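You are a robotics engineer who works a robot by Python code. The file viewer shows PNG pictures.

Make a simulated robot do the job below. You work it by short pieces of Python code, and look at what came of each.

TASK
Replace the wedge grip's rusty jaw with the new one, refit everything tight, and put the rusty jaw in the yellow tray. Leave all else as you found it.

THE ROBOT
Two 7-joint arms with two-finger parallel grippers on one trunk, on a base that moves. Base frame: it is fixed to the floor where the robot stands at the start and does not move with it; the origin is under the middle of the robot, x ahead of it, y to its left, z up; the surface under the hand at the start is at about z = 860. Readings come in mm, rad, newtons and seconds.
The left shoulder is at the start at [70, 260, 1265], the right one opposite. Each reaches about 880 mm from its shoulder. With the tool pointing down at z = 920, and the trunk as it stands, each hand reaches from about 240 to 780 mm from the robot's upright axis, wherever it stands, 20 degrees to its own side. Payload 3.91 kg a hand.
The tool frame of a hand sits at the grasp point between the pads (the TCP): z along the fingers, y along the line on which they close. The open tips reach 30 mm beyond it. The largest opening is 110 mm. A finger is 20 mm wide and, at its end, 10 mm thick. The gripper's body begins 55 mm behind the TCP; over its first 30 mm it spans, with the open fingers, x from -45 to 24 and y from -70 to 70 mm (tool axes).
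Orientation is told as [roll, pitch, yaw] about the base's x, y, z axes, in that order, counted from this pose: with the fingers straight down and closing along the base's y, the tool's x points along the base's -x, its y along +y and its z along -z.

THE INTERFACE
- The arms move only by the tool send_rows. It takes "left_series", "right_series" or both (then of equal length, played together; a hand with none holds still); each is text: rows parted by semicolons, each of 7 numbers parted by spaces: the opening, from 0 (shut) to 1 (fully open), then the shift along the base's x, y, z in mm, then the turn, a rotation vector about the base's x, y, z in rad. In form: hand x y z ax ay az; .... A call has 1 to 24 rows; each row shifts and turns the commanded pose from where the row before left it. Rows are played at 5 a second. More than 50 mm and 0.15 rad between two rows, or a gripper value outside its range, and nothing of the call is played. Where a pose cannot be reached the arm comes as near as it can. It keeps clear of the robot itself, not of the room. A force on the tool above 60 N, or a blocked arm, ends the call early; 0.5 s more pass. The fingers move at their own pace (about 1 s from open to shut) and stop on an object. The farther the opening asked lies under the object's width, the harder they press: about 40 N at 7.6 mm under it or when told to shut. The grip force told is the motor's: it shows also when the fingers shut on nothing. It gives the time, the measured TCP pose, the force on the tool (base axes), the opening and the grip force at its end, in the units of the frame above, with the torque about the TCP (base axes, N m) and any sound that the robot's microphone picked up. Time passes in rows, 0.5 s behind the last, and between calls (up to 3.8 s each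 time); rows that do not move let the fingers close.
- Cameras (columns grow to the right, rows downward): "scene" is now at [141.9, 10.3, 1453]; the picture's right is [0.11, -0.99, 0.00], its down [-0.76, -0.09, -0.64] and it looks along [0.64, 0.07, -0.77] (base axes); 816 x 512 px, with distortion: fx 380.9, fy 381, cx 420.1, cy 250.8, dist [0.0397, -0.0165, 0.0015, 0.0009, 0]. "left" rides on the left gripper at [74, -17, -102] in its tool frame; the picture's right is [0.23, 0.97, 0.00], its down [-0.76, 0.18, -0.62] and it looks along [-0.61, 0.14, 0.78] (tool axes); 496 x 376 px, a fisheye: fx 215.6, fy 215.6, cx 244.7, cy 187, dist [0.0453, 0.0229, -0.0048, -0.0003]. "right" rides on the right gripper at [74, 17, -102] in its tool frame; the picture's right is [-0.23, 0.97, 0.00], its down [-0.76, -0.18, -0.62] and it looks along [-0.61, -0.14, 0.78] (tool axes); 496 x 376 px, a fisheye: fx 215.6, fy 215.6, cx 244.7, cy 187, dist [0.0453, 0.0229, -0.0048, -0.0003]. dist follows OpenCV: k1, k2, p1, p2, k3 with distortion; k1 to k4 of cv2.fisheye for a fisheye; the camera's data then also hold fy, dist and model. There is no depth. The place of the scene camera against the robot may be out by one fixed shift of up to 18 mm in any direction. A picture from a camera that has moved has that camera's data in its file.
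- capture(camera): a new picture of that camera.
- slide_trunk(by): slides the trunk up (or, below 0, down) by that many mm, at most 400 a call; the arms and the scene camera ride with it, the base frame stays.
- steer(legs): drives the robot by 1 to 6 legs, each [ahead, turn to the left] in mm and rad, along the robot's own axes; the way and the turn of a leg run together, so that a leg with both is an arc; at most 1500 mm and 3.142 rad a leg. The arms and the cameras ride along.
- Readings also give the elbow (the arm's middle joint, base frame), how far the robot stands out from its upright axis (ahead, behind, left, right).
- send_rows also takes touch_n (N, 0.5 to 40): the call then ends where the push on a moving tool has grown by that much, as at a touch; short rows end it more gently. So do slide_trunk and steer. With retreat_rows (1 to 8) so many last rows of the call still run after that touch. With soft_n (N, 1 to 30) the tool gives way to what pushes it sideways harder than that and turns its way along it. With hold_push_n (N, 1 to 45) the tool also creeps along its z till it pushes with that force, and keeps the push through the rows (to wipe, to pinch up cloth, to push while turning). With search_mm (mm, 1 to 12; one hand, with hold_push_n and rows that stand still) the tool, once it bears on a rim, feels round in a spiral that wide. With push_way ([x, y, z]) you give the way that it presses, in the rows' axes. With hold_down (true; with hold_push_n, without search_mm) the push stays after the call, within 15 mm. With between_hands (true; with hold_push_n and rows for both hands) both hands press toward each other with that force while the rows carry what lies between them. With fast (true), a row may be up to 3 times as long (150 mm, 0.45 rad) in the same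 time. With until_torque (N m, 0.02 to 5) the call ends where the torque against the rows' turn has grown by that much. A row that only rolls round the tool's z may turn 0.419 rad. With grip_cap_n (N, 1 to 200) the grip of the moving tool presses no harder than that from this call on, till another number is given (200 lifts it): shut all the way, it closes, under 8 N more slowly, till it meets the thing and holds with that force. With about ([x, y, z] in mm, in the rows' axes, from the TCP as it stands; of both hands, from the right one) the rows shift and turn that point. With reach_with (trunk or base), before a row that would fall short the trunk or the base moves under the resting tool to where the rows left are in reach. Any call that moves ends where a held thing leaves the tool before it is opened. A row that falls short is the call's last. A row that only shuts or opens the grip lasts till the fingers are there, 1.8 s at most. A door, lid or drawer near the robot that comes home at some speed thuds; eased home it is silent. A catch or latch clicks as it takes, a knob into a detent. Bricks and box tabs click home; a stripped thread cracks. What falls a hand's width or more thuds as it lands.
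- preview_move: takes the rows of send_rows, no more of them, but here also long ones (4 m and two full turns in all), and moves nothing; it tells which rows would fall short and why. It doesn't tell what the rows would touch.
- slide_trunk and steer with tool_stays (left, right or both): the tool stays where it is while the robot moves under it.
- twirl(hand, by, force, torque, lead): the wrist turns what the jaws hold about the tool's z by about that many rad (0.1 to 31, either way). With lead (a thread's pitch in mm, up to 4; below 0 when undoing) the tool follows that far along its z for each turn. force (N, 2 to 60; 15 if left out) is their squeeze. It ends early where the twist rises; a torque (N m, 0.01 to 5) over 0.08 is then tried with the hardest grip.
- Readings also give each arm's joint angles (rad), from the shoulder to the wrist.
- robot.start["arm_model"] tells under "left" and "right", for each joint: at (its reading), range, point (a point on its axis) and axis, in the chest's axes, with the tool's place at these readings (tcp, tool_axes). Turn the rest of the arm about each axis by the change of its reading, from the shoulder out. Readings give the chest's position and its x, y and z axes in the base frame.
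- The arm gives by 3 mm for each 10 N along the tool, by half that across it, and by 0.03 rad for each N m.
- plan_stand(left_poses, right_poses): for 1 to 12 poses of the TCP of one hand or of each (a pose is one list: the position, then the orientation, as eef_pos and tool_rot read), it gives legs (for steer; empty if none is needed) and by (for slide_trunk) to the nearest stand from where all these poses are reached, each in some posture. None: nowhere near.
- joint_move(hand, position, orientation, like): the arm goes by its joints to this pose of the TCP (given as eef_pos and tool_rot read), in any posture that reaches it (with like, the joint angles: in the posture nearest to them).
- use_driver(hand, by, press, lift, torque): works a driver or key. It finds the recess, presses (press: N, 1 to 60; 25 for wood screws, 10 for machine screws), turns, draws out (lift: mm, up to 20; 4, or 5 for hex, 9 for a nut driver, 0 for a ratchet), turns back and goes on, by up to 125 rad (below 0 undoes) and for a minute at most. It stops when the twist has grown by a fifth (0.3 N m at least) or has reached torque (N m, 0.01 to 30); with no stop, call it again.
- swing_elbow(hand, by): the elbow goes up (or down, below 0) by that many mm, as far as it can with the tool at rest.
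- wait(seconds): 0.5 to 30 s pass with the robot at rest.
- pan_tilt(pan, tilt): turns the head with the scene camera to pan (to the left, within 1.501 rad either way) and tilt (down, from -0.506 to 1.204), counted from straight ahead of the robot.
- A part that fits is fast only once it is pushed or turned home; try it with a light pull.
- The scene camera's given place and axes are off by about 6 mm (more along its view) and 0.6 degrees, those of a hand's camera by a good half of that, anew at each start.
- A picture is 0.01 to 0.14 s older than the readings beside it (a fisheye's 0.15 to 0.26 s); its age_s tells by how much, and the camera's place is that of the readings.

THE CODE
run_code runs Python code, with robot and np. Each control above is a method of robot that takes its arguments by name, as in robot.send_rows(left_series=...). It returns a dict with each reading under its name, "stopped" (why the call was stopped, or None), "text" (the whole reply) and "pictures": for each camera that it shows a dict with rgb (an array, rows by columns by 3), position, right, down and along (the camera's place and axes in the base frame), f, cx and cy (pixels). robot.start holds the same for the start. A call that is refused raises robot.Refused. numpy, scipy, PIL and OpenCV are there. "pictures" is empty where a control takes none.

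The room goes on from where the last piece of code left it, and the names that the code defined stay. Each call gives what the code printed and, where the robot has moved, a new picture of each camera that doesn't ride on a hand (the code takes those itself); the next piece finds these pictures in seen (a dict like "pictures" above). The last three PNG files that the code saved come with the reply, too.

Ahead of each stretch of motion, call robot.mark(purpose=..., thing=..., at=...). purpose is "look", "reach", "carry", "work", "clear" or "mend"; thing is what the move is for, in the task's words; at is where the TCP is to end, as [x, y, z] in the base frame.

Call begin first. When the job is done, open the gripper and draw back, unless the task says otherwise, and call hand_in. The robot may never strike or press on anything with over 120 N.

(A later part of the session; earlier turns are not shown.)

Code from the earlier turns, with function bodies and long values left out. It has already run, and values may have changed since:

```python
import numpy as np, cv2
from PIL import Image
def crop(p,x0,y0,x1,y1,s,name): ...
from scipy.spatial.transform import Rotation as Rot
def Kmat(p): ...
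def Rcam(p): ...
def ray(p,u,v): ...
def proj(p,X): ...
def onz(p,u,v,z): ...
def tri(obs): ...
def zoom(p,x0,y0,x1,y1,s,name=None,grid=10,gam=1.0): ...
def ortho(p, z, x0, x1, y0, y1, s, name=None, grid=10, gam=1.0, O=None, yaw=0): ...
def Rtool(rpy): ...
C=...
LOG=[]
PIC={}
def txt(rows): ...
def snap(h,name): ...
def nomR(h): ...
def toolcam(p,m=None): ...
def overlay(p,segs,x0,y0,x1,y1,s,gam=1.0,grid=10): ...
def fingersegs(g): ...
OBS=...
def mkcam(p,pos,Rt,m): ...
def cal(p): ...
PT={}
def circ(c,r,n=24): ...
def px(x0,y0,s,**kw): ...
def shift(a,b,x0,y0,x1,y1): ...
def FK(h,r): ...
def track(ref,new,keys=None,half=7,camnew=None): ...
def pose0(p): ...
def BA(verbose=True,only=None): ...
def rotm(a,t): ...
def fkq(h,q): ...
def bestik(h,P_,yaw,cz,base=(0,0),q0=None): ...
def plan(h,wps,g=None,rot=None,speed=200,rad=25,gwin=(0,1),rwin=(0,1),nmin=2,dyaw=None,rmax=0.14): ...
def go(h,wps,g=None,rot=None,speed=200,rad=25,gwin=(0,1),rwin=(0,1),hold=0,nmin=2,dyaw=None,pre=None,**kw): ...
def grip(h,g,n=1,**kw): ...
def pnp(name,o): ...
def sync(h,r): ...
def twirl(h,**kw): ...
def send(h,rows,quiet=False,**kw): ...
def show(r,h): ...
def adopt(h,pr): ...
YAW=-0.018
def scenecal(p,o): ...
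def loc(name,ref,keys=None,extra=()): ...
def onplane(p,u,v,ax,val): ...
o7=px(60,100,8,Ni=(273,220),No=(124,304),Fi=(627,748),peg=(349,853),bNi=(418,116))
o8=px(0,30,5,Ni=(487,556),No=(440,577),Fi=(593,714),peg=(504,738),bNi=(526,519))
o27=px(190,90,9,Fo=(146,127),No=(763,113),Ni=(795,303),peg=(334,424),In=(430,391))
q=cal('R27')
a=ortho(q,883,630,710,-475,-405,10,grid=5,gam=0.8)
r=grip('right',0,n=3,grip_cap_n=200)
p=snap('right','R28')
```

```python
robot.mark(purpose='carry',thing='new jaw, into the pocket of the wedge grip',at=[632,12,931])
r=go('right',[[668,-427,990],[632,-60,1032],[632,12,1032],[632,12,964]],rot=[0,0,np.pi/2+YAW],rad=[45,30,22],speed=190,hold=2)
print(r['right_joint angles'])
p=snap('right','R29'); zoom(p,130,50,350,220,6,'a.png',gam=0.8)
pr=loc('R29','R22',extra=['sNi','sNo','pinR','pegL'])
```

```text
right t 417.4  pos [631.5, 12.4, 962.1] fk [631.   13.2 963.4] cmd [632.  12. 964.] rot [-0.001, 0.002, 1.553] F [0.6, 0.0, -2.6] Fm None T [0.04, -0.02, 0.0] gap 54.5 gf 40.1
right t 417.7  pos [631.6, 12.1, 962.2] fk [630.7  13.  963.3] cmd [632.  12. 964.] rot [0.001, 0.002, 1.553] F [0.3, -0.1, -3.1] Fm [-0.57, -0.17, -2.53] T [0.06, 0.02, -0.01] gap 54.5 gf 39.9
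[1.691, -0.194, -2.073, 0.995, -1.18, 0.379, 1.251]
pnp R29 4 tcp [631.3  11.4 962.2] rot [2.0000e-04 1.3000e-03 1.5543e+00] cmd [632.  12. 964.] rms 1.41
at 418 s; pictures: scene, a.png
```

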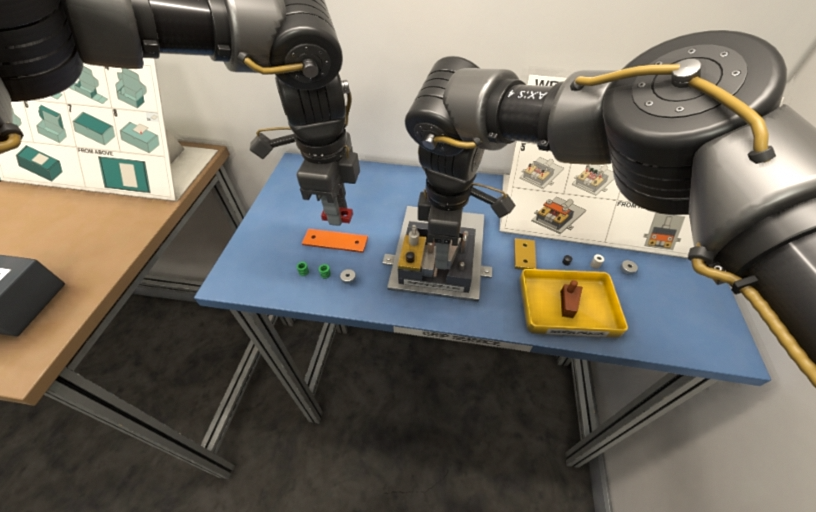

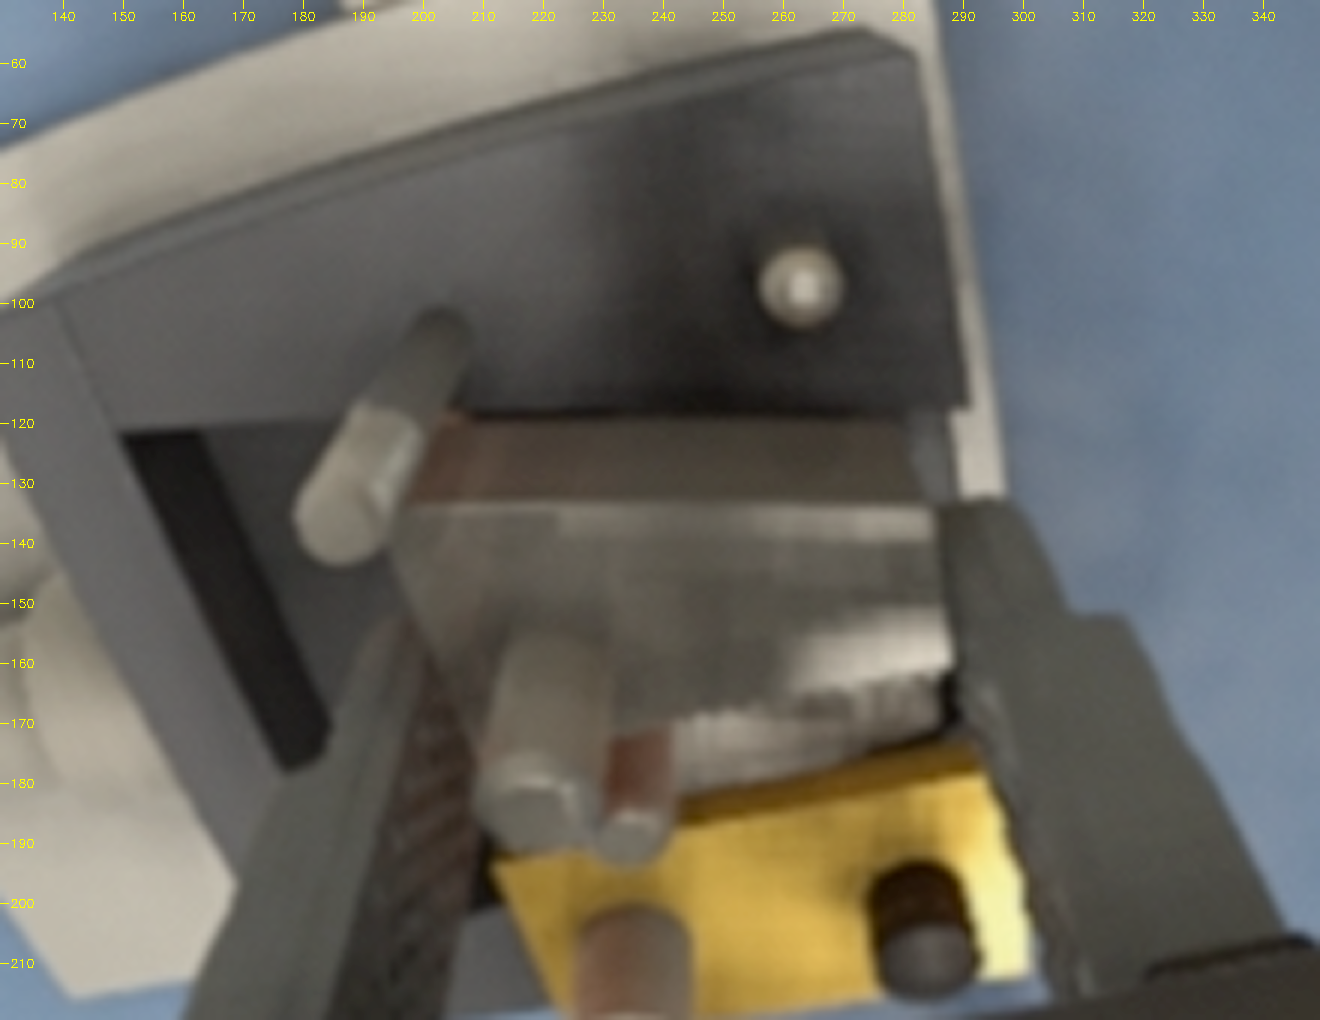

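```python
o=px(130,50,6,studR=(341,520),pinR=(802,288),pegL=(631,832),capL=(928,962),yLfi=(492,864),yLo=(1034,975),bFL=(72,997),hFL=(238,884))
pr=pnp('R29',o); q=cal('R29')
print({k:np.round(proj(q,PT[k])[0]-o[k],1).tolist() for k in o})
ih=px(180,90,8,Fo=(94,357),No=(845,355),Ni=(873,570),peg=(317,763),bNo=(800,240),bFo=(168,242),In=(415,663))
tq=toolcam(PIC['R28'])
for z in (17.5,18.5,19.5):
    A={k:onz(tq,*ih[k],z) for k in ['Fo','No','Ni','In']}; A['peg']=onz(tq,*ih['peg'],z-24); A['bNo']=onz(tq,*ih['bNo'],z+22); A['bFo']=onz(tq,*ih['bFo'],z+22)
    print(z,{k:np.round(v[:2],1).tolist() for k,v in A.items()})
# wall line as seen now
for k,v in px(130,50,6,wN=(969,408),wM=(700,410),wM2=(500,413),wF=(121,433),hNR=(917,57)).items(): print(k,np.round(onz(q,*v,913.4),1))
a=overlay(q,sum([circ(PT[k],2,8) for k in ['tabR','bNR','hFR','bFR','studR','pinR','pegL','capL']],[]),60,0,360,230,4,gam=0.8); Image.fromarray(a).save('a.png')
```

```text
pnp R29 8 tcp [631.8  11.3 962.9] rot [-0.0016  0.0022  1.5571] cmd [632.  12. 964.] rms 7.57
{'studR': [-0.0, 0.6], 'pinR': [0.5, -0.7], 'pegL': [-0.7, -1.1], 'capL': [0.1, 0.1], 'yLfi': [-0.1, 0.1], 'yLo': [-0.9, -0.6], 'bFL': [0.0, 0.1], 'hFL': [15.3, 26.1]}
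17.5 {'Fo': [28.9, -27.3], 'No': [15.8, 27.2], 'Ni': [-3.4, 26.9], 'In': [-3.8, -11.2], 'peg': [5.4, -14.4], 'bNo': [16.7, 27.0], 'bFo': [29.2, -25.3]}
18.5 {'Fo': [28.5, -27.6], 'No': [15.4, 27.3], 'Ni': [-4.0, 27.0], 'In': [-4.4, -11.4], 'peg': [4.7, -14.7], 'bNo': [16.3, 27.1], 'bFo': [28.9, -25.6]}
19.5 {'Fo': [28.1, -28.0], 'No': [14.9, 27.4], 'Ni': [-4.7, 27.1], 'In': [-5.1, -11.7], 'peg': [4.0, -15.0], 'bNo': [15.9, 27.1], 'bFo': [28.6, -25.9]}
wN [ 5.954e+02 -9.000e-01  9.134e+02]
wM [627.3  -7.9 913.4]
wM2 [650.7 -13.7 913.4]
wF [698.7 -25.8 913.4]
hNR [594.3 -43.2 913.4]
at 418 s; pictures: a.png
```

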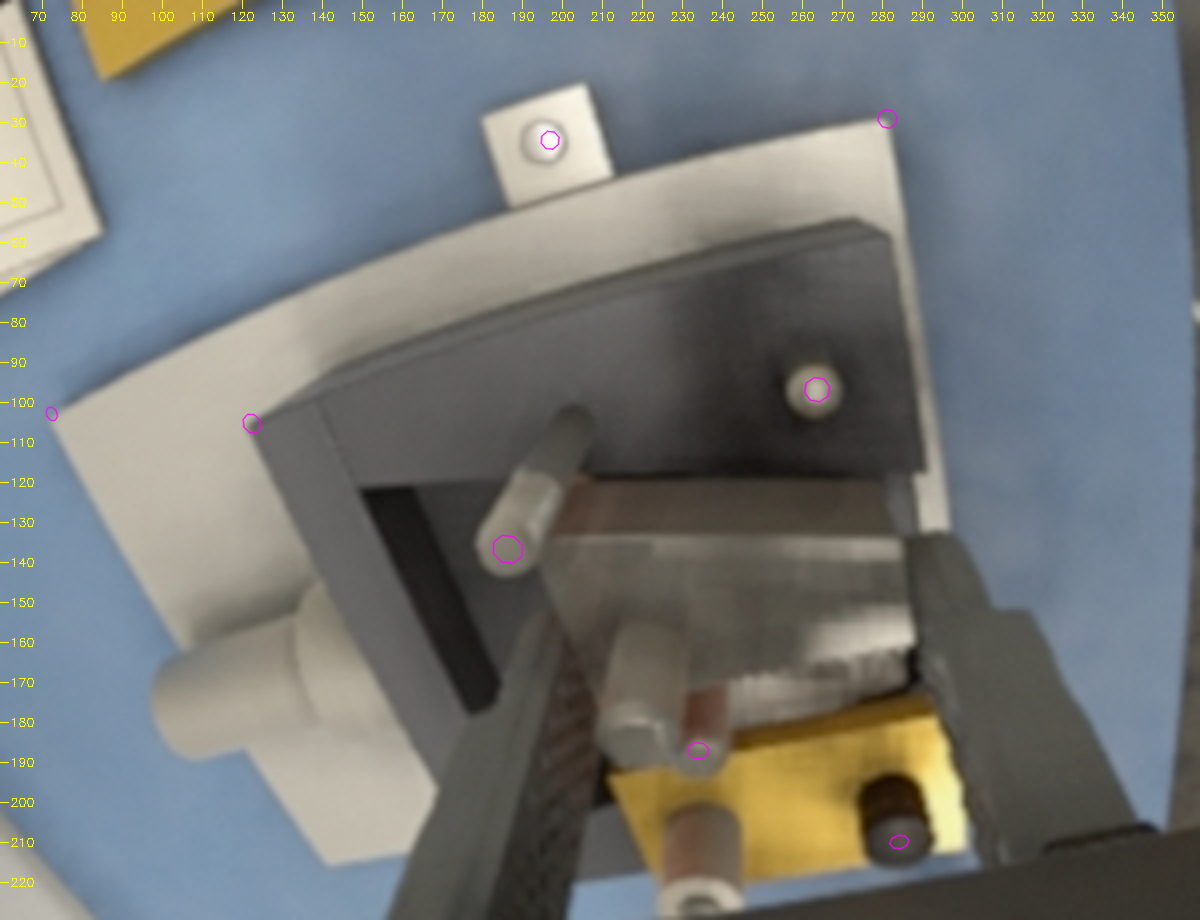

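```python
del o['hFL']; o.update(px(60,0,4,tabR=(544,143),bNR=(889,117),hFR=(247,427),bFR=(46,415)))
OBS['R29']=o; pr=pnp('R29',o); q=cal('R29')
print({k:np.round(proj(q,PT[k])[0]-o[k],1).tolist() for k in o})
for k,v in px(130,50,6,wN=(969,408),wM=(700,410),wM2=(500,413),wF=(121,433)).items(): print(k,np.round(onz(q,*v,913.4),1))
adopt('right',pr)
r=go('right',[[632.2,13.3,958],[632.2,13.3,927]],rot=[0,0,np.pi/2+YAW],rwin=(0,0.3),rad=2,speed=22,touch_n=5)
p=snap('right','R30'); zoom(p,130,50,350,220,6,'a.png',gam=0.8)
pr=loc('R30','R29',keys=[k for k in o if k!='pegL'])
```

```text
pnp R29 11 tcp [631.9  11.3 962.2] rot [ 1.3000e-03 -3.0000e-04  1.5546e+00] cmd [632.  12. 964.] rms 0.58
{'studR': [-0.2, 1.4], 'pinR': [0.4, -0.5], 'pegL': [-0.6, -0.6], 'capL': [0.3, 0.3], 'yLfi': [-0.1, 0.6], 'yLo': [-0.7, -0.5], 'bFL': [-0.1, 0.7], 'tabR': [0.7, -0.8], 'bNR': [-0.9, 0.0], 'hFR': [0.4, -0.3], 'bFR': [0.5, 0.3]}
wN [ 5.954e+02 -9.000e-01  9.134e+02]
wM [627.1  -8.1 913.4]
wM2 [650.5 -14.  913.4]
wF [698.  -26.1 913.4]
right t 420.7 STOP stopped in row 12 (right hand): the force on the tool changed by as much as was asked; the pos [631.7, 14.8, 931.3] fk [632.4  14.6 931.9] cmd [632.2  13.3 931.6] rot [0.001, 0.002, 1.553] F [-0.4, -0.4, -1.8] Fm None T [0.04, 0.01, -0.01] gap 54.5 gf 39.7
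pnp R30 7 tcp [632.8  13.  931.1] rot [ 3.7000e-03 -8.0000e-04  1.5555e+00] cmd [632.2  13.3 931.6] rms 0.78
at 421 s; pictures: scene, a.png
```

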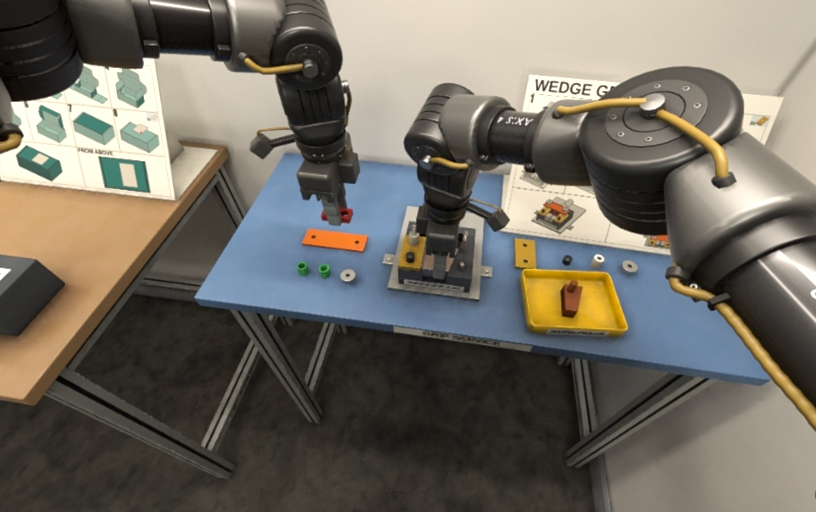

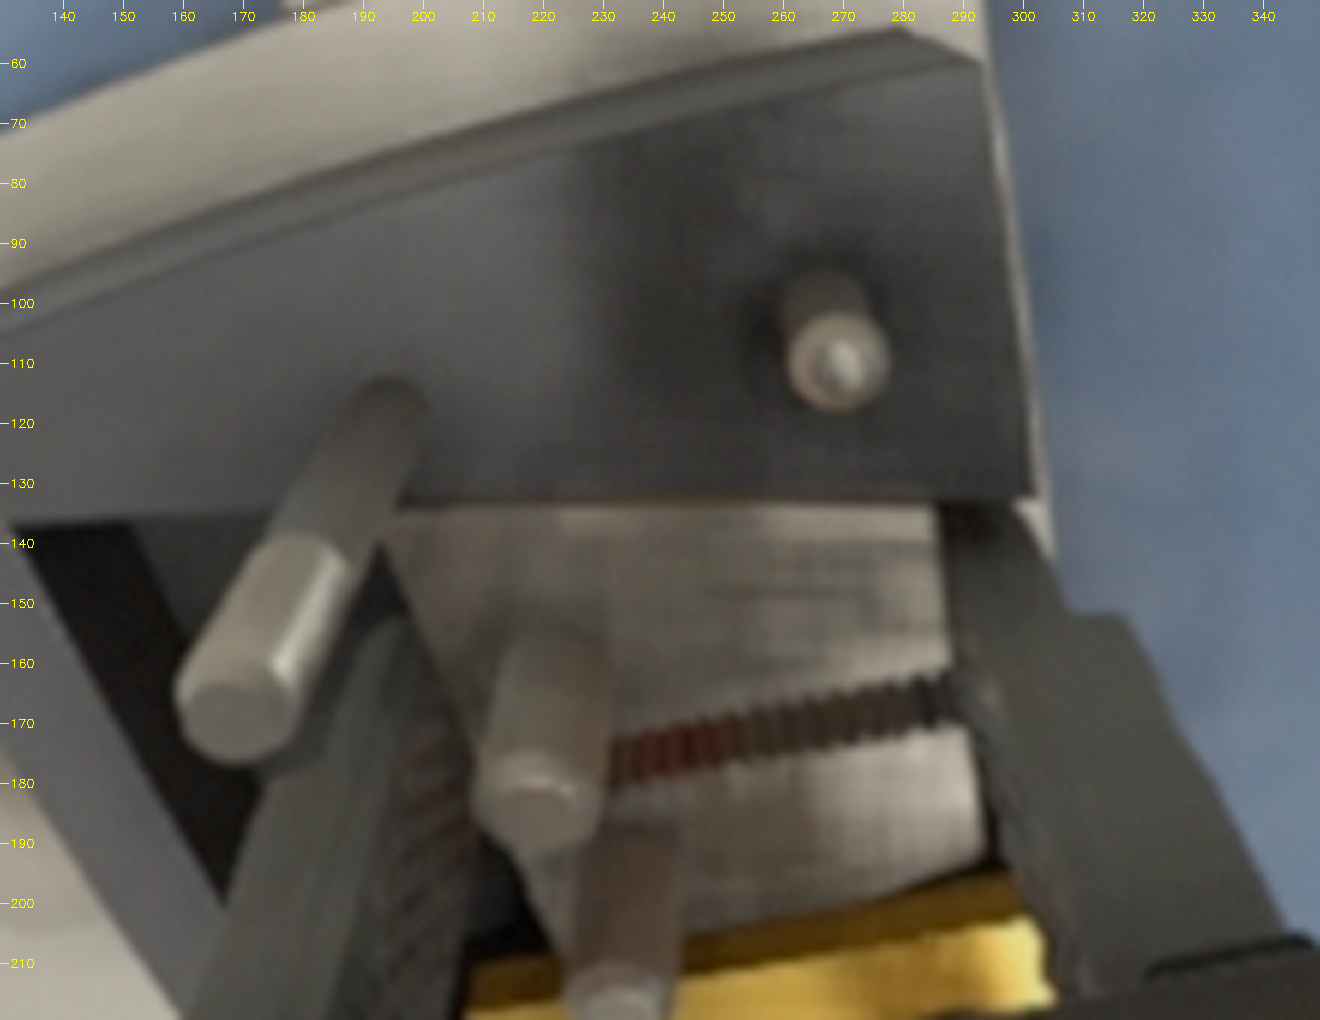

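```python
robot.mark(purpose='clear',thing='new jaw',at=[690,-165,1000])
grip('right',62,quiet=True)
r=go('right',[[632.2,13.3,1018],[665,-90,1025],[690,-165,1005]],g=50,rot=[0,0,YAW],rad=[20,40],gwin=(0.5,1),rwin=(0.3,1),speed=170,hold=2)
p=snap('right','R31'); zoom(p,200,0,470,200,5,'a.png',gam=0.8)
robot.mark(purpose='carry',thing='red link, onto the two jaw pegs',at=[647,21,947])
r=go('left',[[646.7,24,1022],[646.7,20.3,981]],rad=18,hold=2)
p=snap('left','L21'); zoom(p,140,40,350,230,6,'b.png',gam=0.8)
pr=loc('L21','L18')
```

```text
right t 426.8  pos [691.2, -164.0, 1005.1] fk [ 690.7 -163.9 1004.9] cmd [ 690. -165. 1005.] rot [0.002, 0.004, -0.019] F [0.0, 0.1, -0.2] Fm None T [0.0, 0.0, 0.03] gap 50.4 gf 0.2
right t 427.2  pos [691.1, -164.0, 1004.9] fk [ 691.2 -164.3 1005.1] cmd [ 690. -165. 1005.] rot [0.002, 0.004, -0.019] F [0.1, -0.7, 0.1] Fm [-0.3, 0.36, 0.17] T [0.01, 0.05, -0.02] gap 50.4 gf 0.1
left t 429.6  pos [646.8, 19.1, 980.6] fk [647.   18.9 980.1] cmd [646.7  20.3 981. ] rot [0.004, 0.002, -1.593] F [-0.3, 0.0, 0.0] Fm [-0.25, 0.11, -0.63] T [0.01, 0.04, 0.0] gap 23.7 gf 19.8
pnp L21 8 tcp [646.3  18.9 980.8] rot [ 2.5000e-03 -6.0000e-04 -1.5926e+00] cmd [646.7  20.3 981. ] rms 0.2
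at 430 s; pictures: scene, a.png, b.png
```

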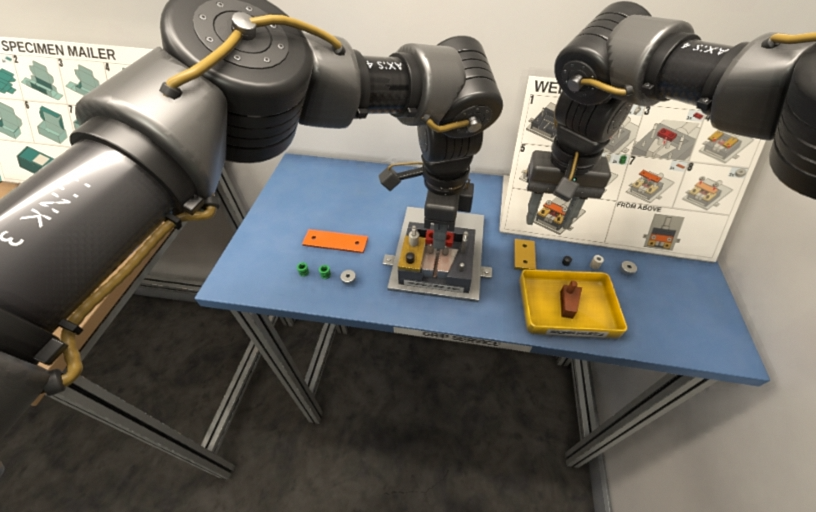

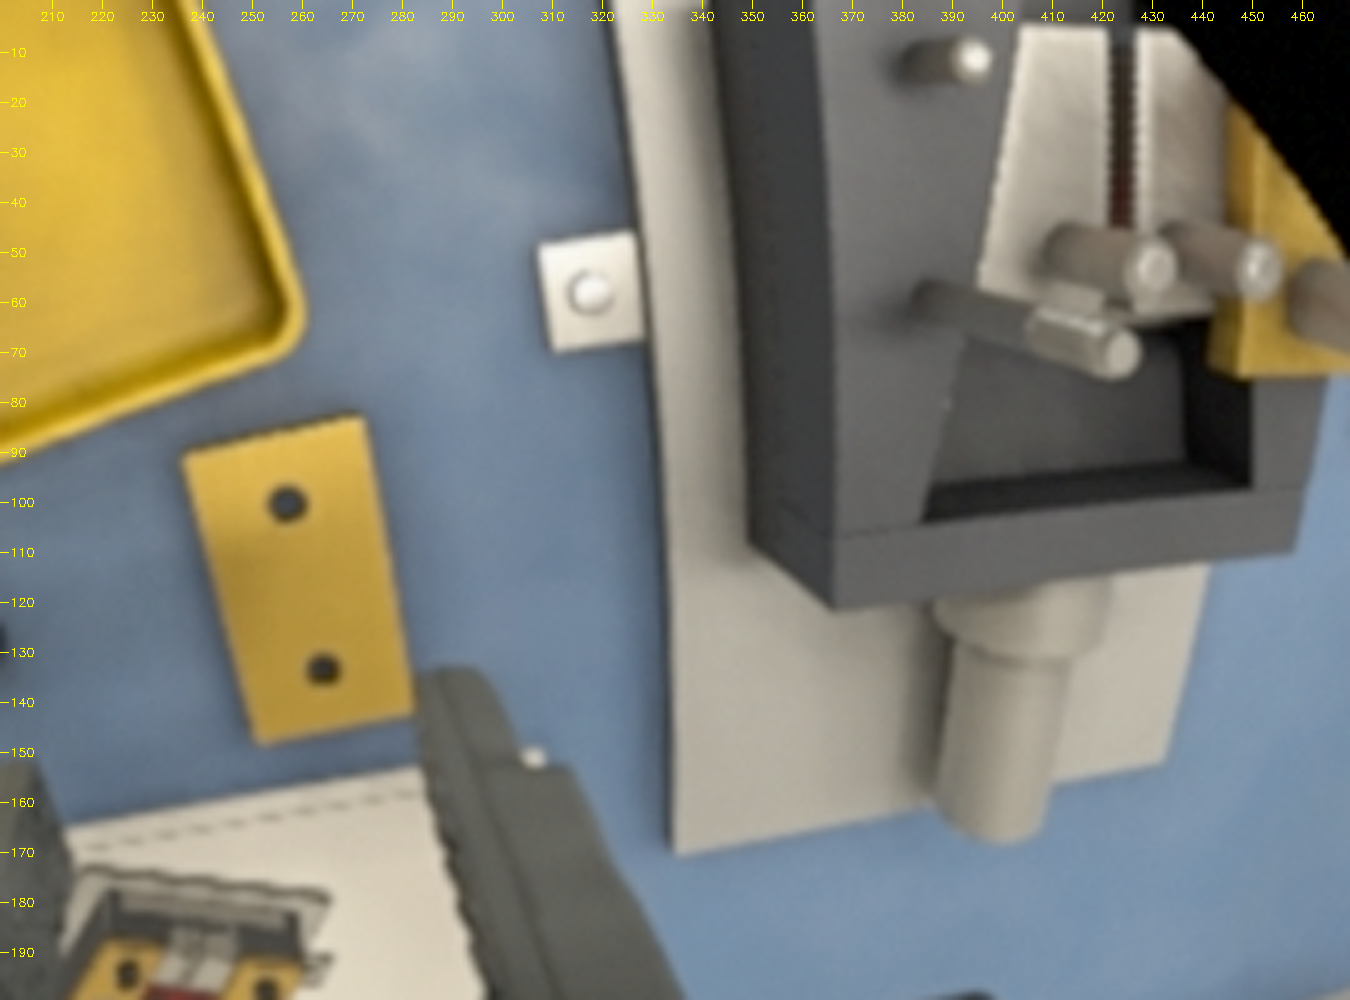

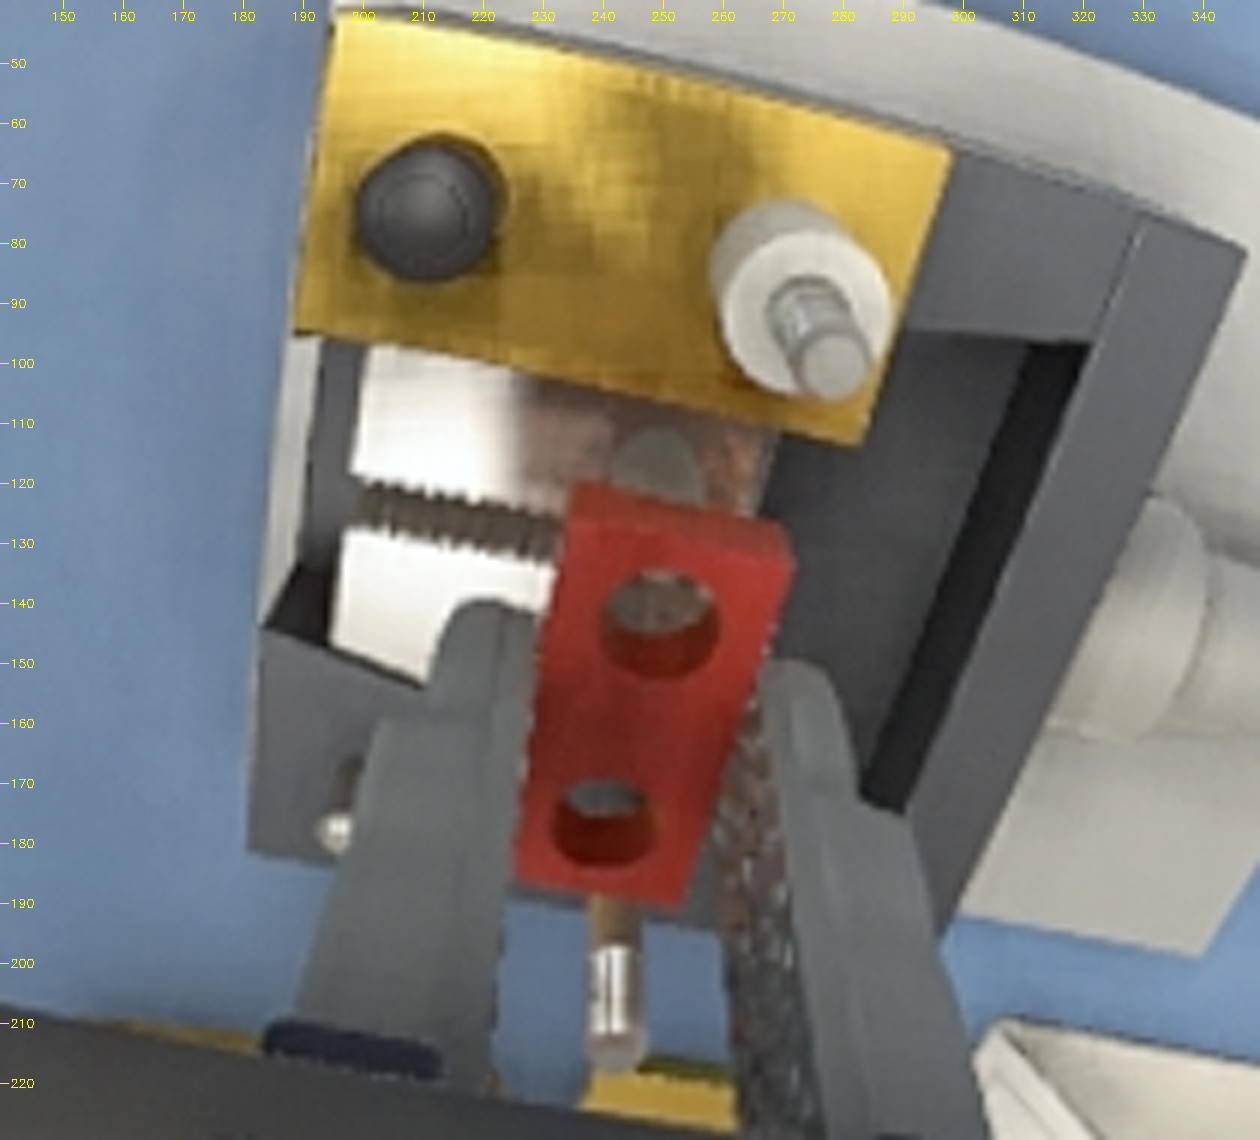

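```python
o=px(200,0,5,studR=(1116,354),pinR=(971,60),tabR=(591,291),bFR=(673,857),bFL=(1164,763),hFR=(835,610),hFL=(1295,551),yLfi=(1240,377))
pnp('R31',o); q=cal('R31')
f=px(200,0,5,pegR=(1155,268),pegL=(1260,268))
print({k:np.round(onz(q,*v,936.3),1) for k,v in f.items()})
q=cal('R21'); print('old',{k:np.round(onz(q,*OBS['R21'][k],936.3),1) for k in f})
q=cal('L21'); print({k:np.round(onz(q,*v,912.2),1) for k,v in px(140,40,6,Ni=(343,531),No=(331,646),sNi=(350,470)).items()})
q=cal('L20'); print({k:np.round(onz(q,*v,912.2),1) for k,v in px(140,40,5,Ni=(281,450),No=(269,550),sNi=(286,410)).items()})
tq=toolcam(PIC['L21']); print('holes',[np.round(onz(tq,*v,22.7),1) for v in px(140,40,6,a=(660,626),b=(603,823)).values()])
```

```text
pnp R31 8 tcp [ 690.4 -164.9 1005.8] rot [-0.0002  0.0025 -0.0207] cmd [ 690. -165. 1005.] rms 0.3
{'pegR': array([646.8,   8.5, 936.3]), 'pegL': array([647. ,  34.9, 936.3])}
old {'pegR': array([646.4,   6.9, 936.3]), 'pegL': array([647.1,  33.7, 936.3])}
{'Ni': array([605.1,  16.9, 912.2]), 'No': array([605. ,  -2.2, 912.2]), 'sNi': array([605.1,  26.4, 912.2])}
{'Ni': array([605. ,  18.1, 912.2]), 'No': array([604.5,  -1.8, 912.2]), 'sNi': array([605.1,  25.6, 912.2])}
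holes [array([14.1,  0.4, 22.7]), array([-12.9,   0. ,  22.7])]
at 430 s; pictures: none, as the robot has not moved
```

```python
adopt('left',PIC['L21']['pr'])
r=go('left',[[646.8,20.4,976],[646.8,20.4,943]],rot=[0.001,0,-1.591],rwin=(0,0.3),rad=2,speed=22,touch_n=5)
p=snap('left','L22'); zoom(p,140,40,350,230,5,'a.png',gam=0.8)
pr=loc('L22','L18')
```

```text
left t 432.6 STOP stopped in row 12 (left hand): the force on the tool changed by as much as was asked; the  pos [647.9, 20.1, 946.4] fk [648.3  20.4 947.7] cmd [646.8  20.4 947.1] rot [0.004, 0.002, -1.593] F [-0.7, -0.3, 0.3] Fm None T [-0.01, -0.03, 0.0] gap 23.7 gf 19.9
pnp L22 7 tcp [647.   20.9 947. ] rot [ 1.600e-03 -5.000e-04 -1.593e+00] cmd [646.8  20.4 947.1] rms 0.55
at 433 s; pictures: scene, a.png
```

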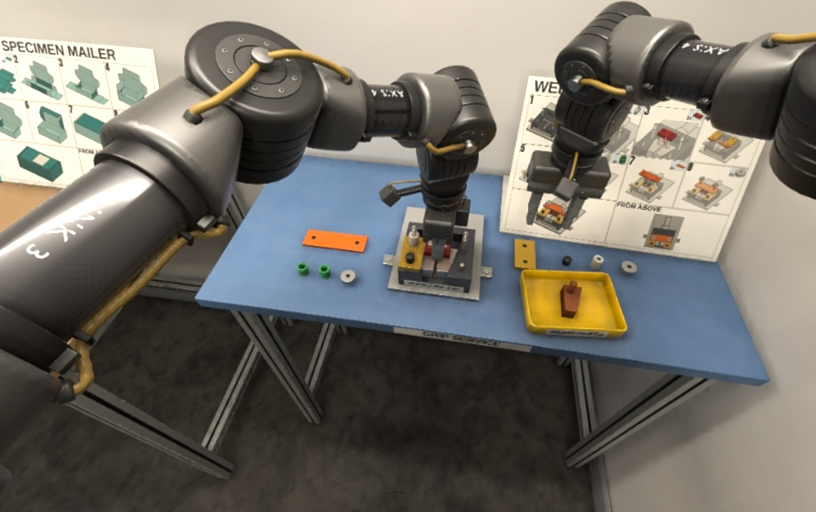

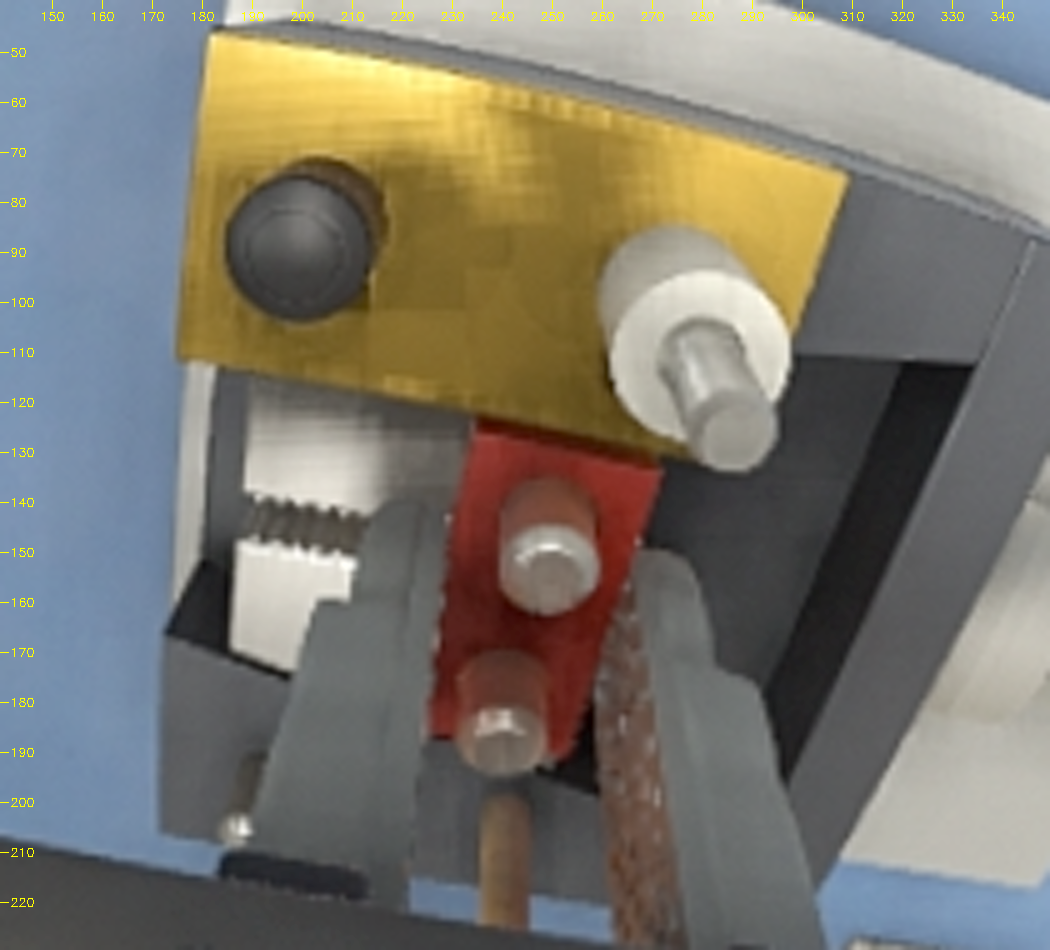

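```python
robot.mark(purpose='clear',thing='red link',at=[605,232,1005])
grip('left',32,quiet=True)
r=go('left',[[646.8,20.4,1022],[605,225,1020],[605,232,1000]],g=29,gwin=(0.5,1),rad=[20,20],hold=1,quiet=True)
q=cal('R31'); H=[onz(q,*v,868.3) for v in px(200,0,5,a=(286,504),b=(323,669)).values()]
tq=toolcam(PIC['R19']); Hh=[onz(tq,*v,23.3) for v in px(180,60,5,a=(314,427),b=(380,670)).values()]
print(np.round(H,1),np.round(Hh,1))
yw=np.arctan2(*(H[1]-H[0])[1::-1]); print(yw)
T=np.mean(H,0)-Rtool([0,0,yw])@np.mean(Hh,0); print(T)
C['right']['p']=np.array([690.4,-164.9,1005.8]); C['right']['r']=Rot.from_euler('xyz',[0.001,0.003,-0.02])
robot.mark(purpose='reach',thing='right yellow plate',at=[T[0],T[1],892])
r=go('right',[[T[0],T[1],960],[T[0],T[1],892]],rot=[0,0,-0.02],rad=25,speed=130,hold=1)
p=snap('right','R32'); a=np.hstack([zoom(PIC[n],170,90,320,230,5,gam=0.8) for n in ('R20','R32')]); Image.fromarray(a).save('a.png')
```

```text
[[ 684.9 -151.3  868.3]
 [ 726.5 -152.   868.3]] [[ 11.4  -0.1  23.3]
 [-30.1  -0.2  23.3]]
-0.014926622865299551
[ 696.30800787 -151.37022553  891.6       ]
right t 437.8  pos [695.5, -151.0, 890.9] fk [ 695.7 -152.1  891.2] cmd [ 696.3 -151.4  892. ] rot [0.002, 0.004, -0.019] F [0.5, 1.0, 0.9] Fm None T [-0.02, -0.03, 0.02] gap 50.4 gf 0.0
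at 438 s; pictures: scene, a.png
```

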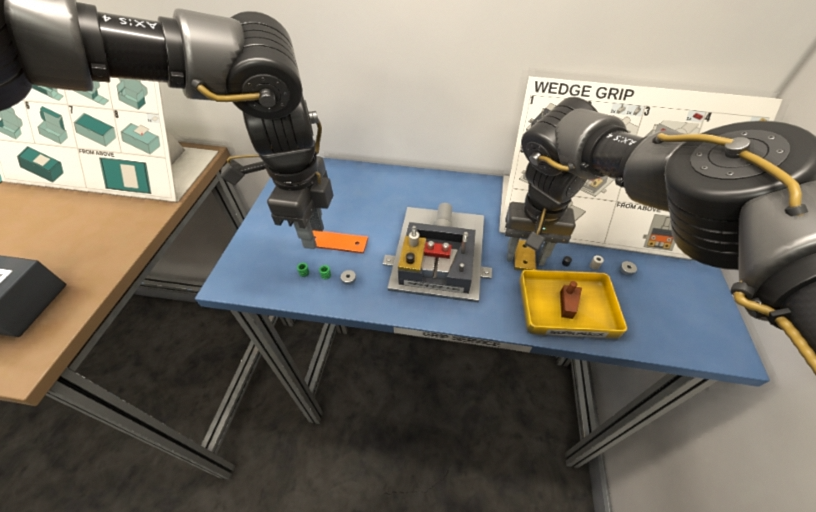

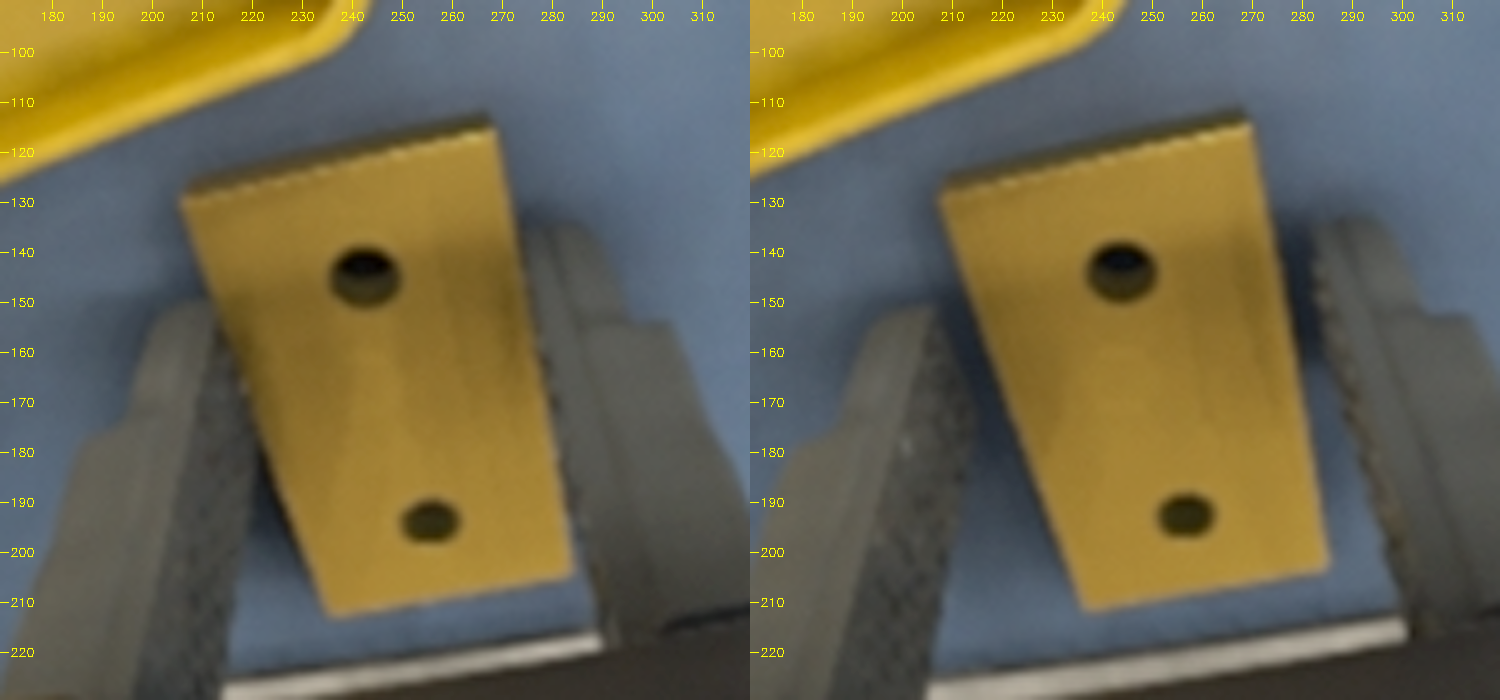

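```python
r=send('right',[np.r_[0,-0.5,0.8,0,0,0,0],np.r_[0,np.zeros(6)],np.r_[0,np.zeros(6)],np.r_[0,np.zeros(6)]],grip_cap_n=35)
snap('right','R33')
robot.mark(purpose='carry',thing='right yellow plate, onto its stud and pin',at=[623,-24,946])
p0=C['right']['p'].copy()
r=go('right',[[p0[0],p0[1],1000],[623,-40,1015],[623.1,-24.2,1004]],rot=[0,0.002,YAW],rad=[45,12],speed=170,hold=2)
p=snap('right','R34'); a=np.hstack([zoom(PIC[n],190,60,380,230,4,gam=0.8) for n in ('R19','R34')]); Image.fromarray(a).save('a.png')
pr=loc('R34','R17',extra=['sNi','sNo']); pr0=loc('R19','R17',extra=['sNi','sNo'])
zoom(PIC['R34'],225,125,275,210,10,'b.png',gam=0.7)
```

```text
right t 439.3  pos [694.6, -150.3, 890.5] fk [ 695.2 -150.7  890.8] cmd [ 695.8 -150.6  892. ] rot [0.001, 0.004, -0.019] F [-0.2, 0.5, -0.3] Fm [-0.55, 0.43, 0.59] T [-0.01, 0.04, 0.0] gap 39.5 gf 31.7
right t 442.0  pos [621.8, -23.2, 1004.4] fk [ 622.5  -24.8 1004.2] cmd [ 623.1  -24.2 1004. ] rot [0.001, 0.006, -0.022] F [-0.5, -0.9, -2.1] Fm [0.12, 0.15, -1.91] T [-0.02, 0.06, 0.01] gap 39.5 gf 31.4
pnp R34 10 tcp [ 622.3  -24.6 1004.6] rot [ 0.0004  0.003  -0.0217] cmd [ 623.1  -24.2 1004. ] rms 0.33
pnp R19 11 tcp [ 622.2  -24.6 1004.9] rot [-0.0001 -0.0001 -0.0202] cmd [ 622.   -24.2 1006.8] rms 0.76
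at 442 s; pictures: scene, a.png, b.png
```

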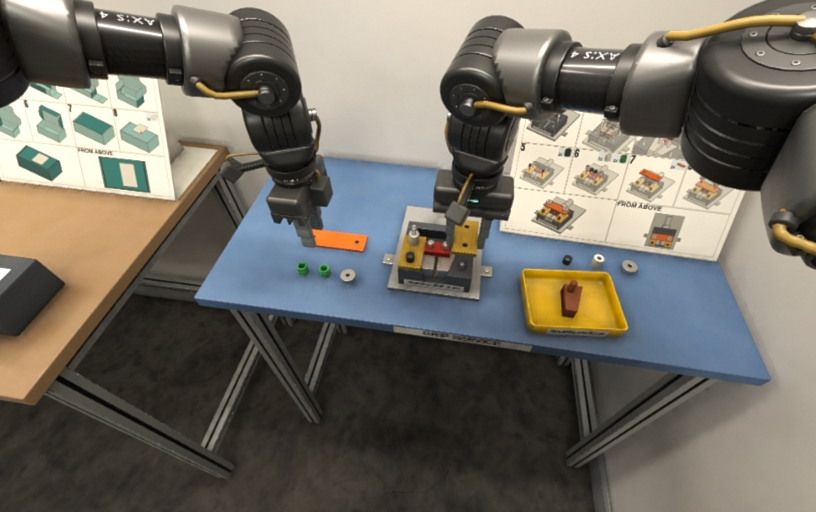

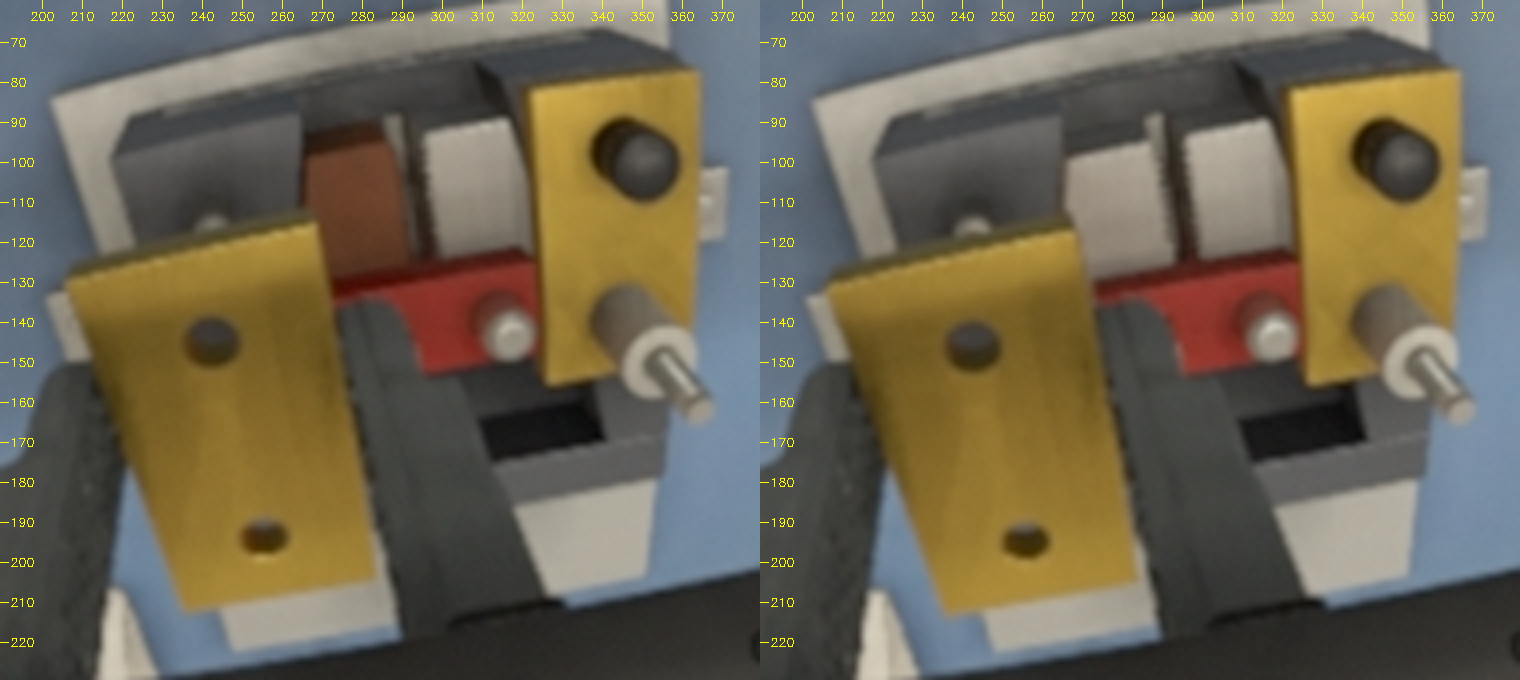

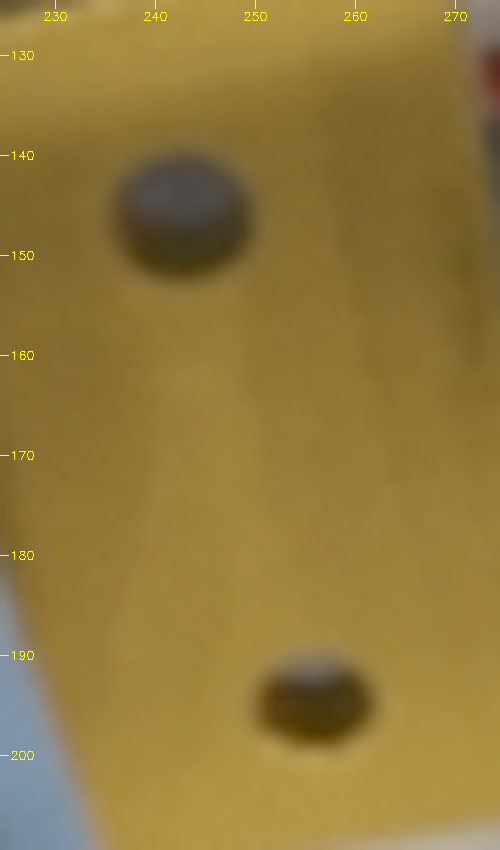

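```python
adopt('right',pr)
r=go('right',[[623.1,-24.2,1001],[623.1,-24.2,942]],rot=[0,0.001,YAW],rwin=(0,0.15),rad=1.5,speed=30,touch_n=6)
p=snap('right','R35'); a=np.hstack([zoom(PIC[n],190,60,400,230,4,gam=0.8) for n in ('R18','R35')]); Image.fromarray(a).save('a.png')
pr=loc('R35','R17',extra=['sNi','sNo'])
```

```text
right t 444.2 STOP stopped in row 8 (right hand): the force on the tool changed by as much as was asked; the  pos [623.2, -22.6, 980.7] fk [623.  -23.3 981.2] cmd [623.1 -24.2 980.9] rot [0.002, 0.001, -0.013] F [-0.4, 0.0, -1.8] Fm None T [0.0, 0.05, -0.02] gap 39.5 gf 32.0
pnp R35 10 tcp [622.  -23.7 981.6] rot [ 0.0015 -0.0064 -0.0121] cmd [623.1 -24.2 980.9] rms 0.28
at 444 s; pictures: scene, a.png
```

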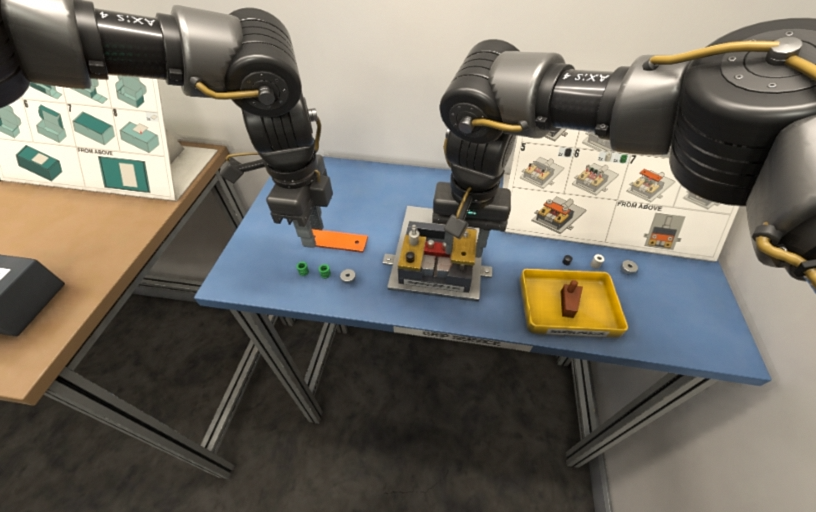

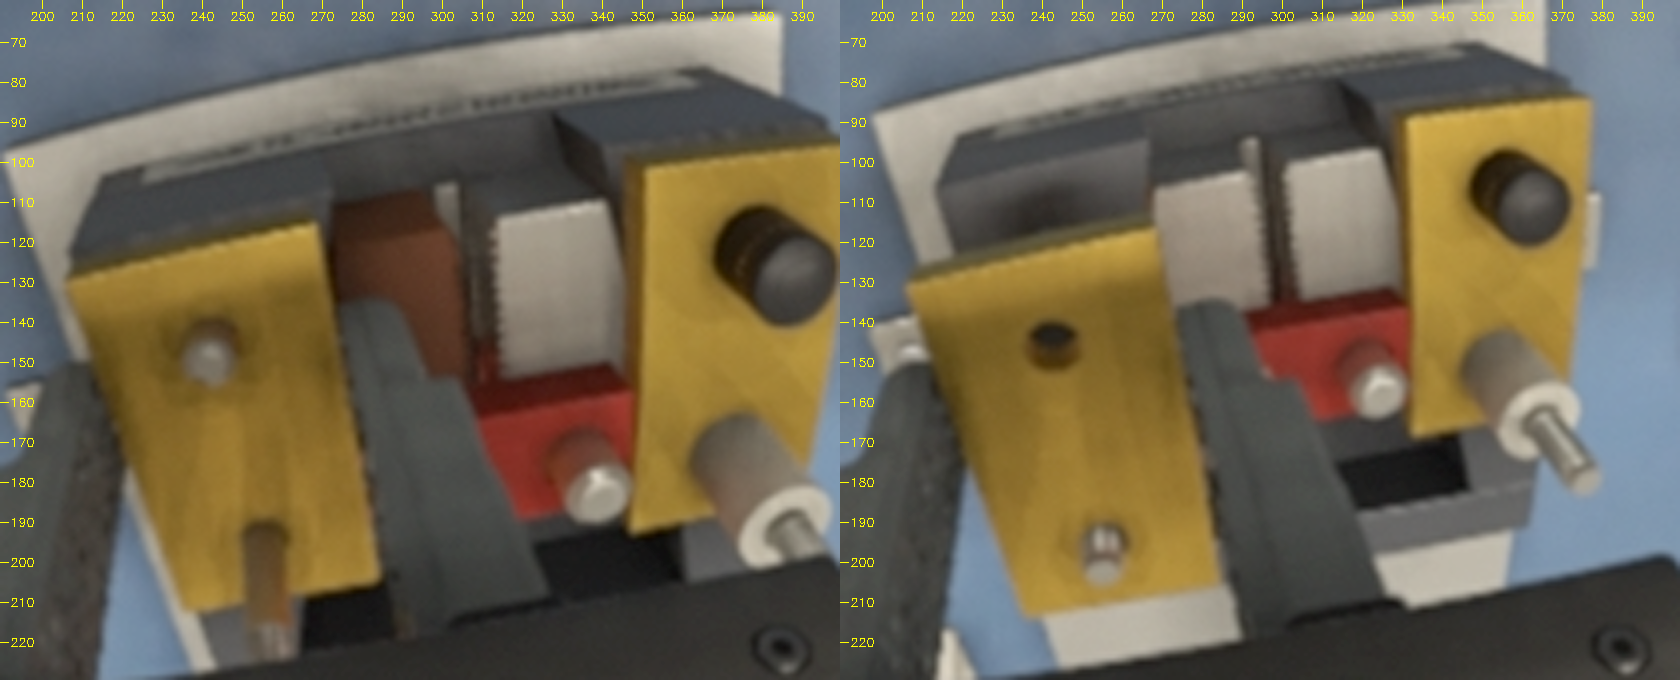

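```python
q=cal('R35'); tq=toolcam(PIC['R35'])
a=overlay(q,circ(PT['studR'],3.0),240,180,272,214,22,gam=0.7,grid=5)
b=zoom(PIC['R18'],240,180,272,214,22,gam=0.7,grid=5)
Image.fromarray(np.hstack([a,b])).save('a.png')
a=zoom(PIC['R30'],150,105,210,185,10,gam=0.7); b=zoom(PIC['L21'],225,160,265,225,12,gam=0.7)
Image.fromarray(a).save('b.png'); Image.fromarray(b).save('c.png')
print(LOG[-1][2]['text'])
```

```text
t: 444.2
left_eef_pos: [605.2, 233.1, 999.4]
left_tool_rot: [0.002, 0.005, -1.59]
left_wrist_force: [-0.1, -1.1, 0.4]
left_wrist_torque: [0.0, -0.03, 0.01]
left_finger_gap: 29.4
left_grip_force: 0.0
left_joint angles: [1.836, 0.445, -2.066, 1.602, -1.189, 0.223, 1.119]
left_elbow: [454.3, 397.5, 1345.2]
right_eef_pos: [623.2, -22.6, 980.7]
right_tool_rot: [0.002, 0.001, -0.013]
right_wrist_force: [-0.4, 0.0, -1.8]
right_wrist_torque: [0.0, 0.05, -0.02]
right_finger_gap: 39.5
right_grip_force: 32.0
right_joint angles: [1.702, -0.056, -1.944, 1.161, -1.267, 0.272, 2.815]
right_elbow: [483.6, -209.3, 1303.4]
right joints allow a turn about the tool's z of: [0.175, -6.109]
trunk travel left (down, up): [-776.0, 164.0]
robot x, y, heading: [36.8, 2.9, 0.001]
stands out: [633.0, 284.0, 479.0, 323.0]
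chest position: [40.6, -0.4, 1266.0]
chest axes: [[1.0, 0.0002, -0.0004], [-0.0002, 1.0, -0.0001], [0.0004, 0.0001, 1.0]]
head pan, tilt: [0.112, 0.874]
stopped in row 8 (right hand): the force on the tool changed by as much as was asked; the commanded pose now lies on the row's line, as far along as the tool got
at 444 s; pictures: a.png, b.png, c.png
```

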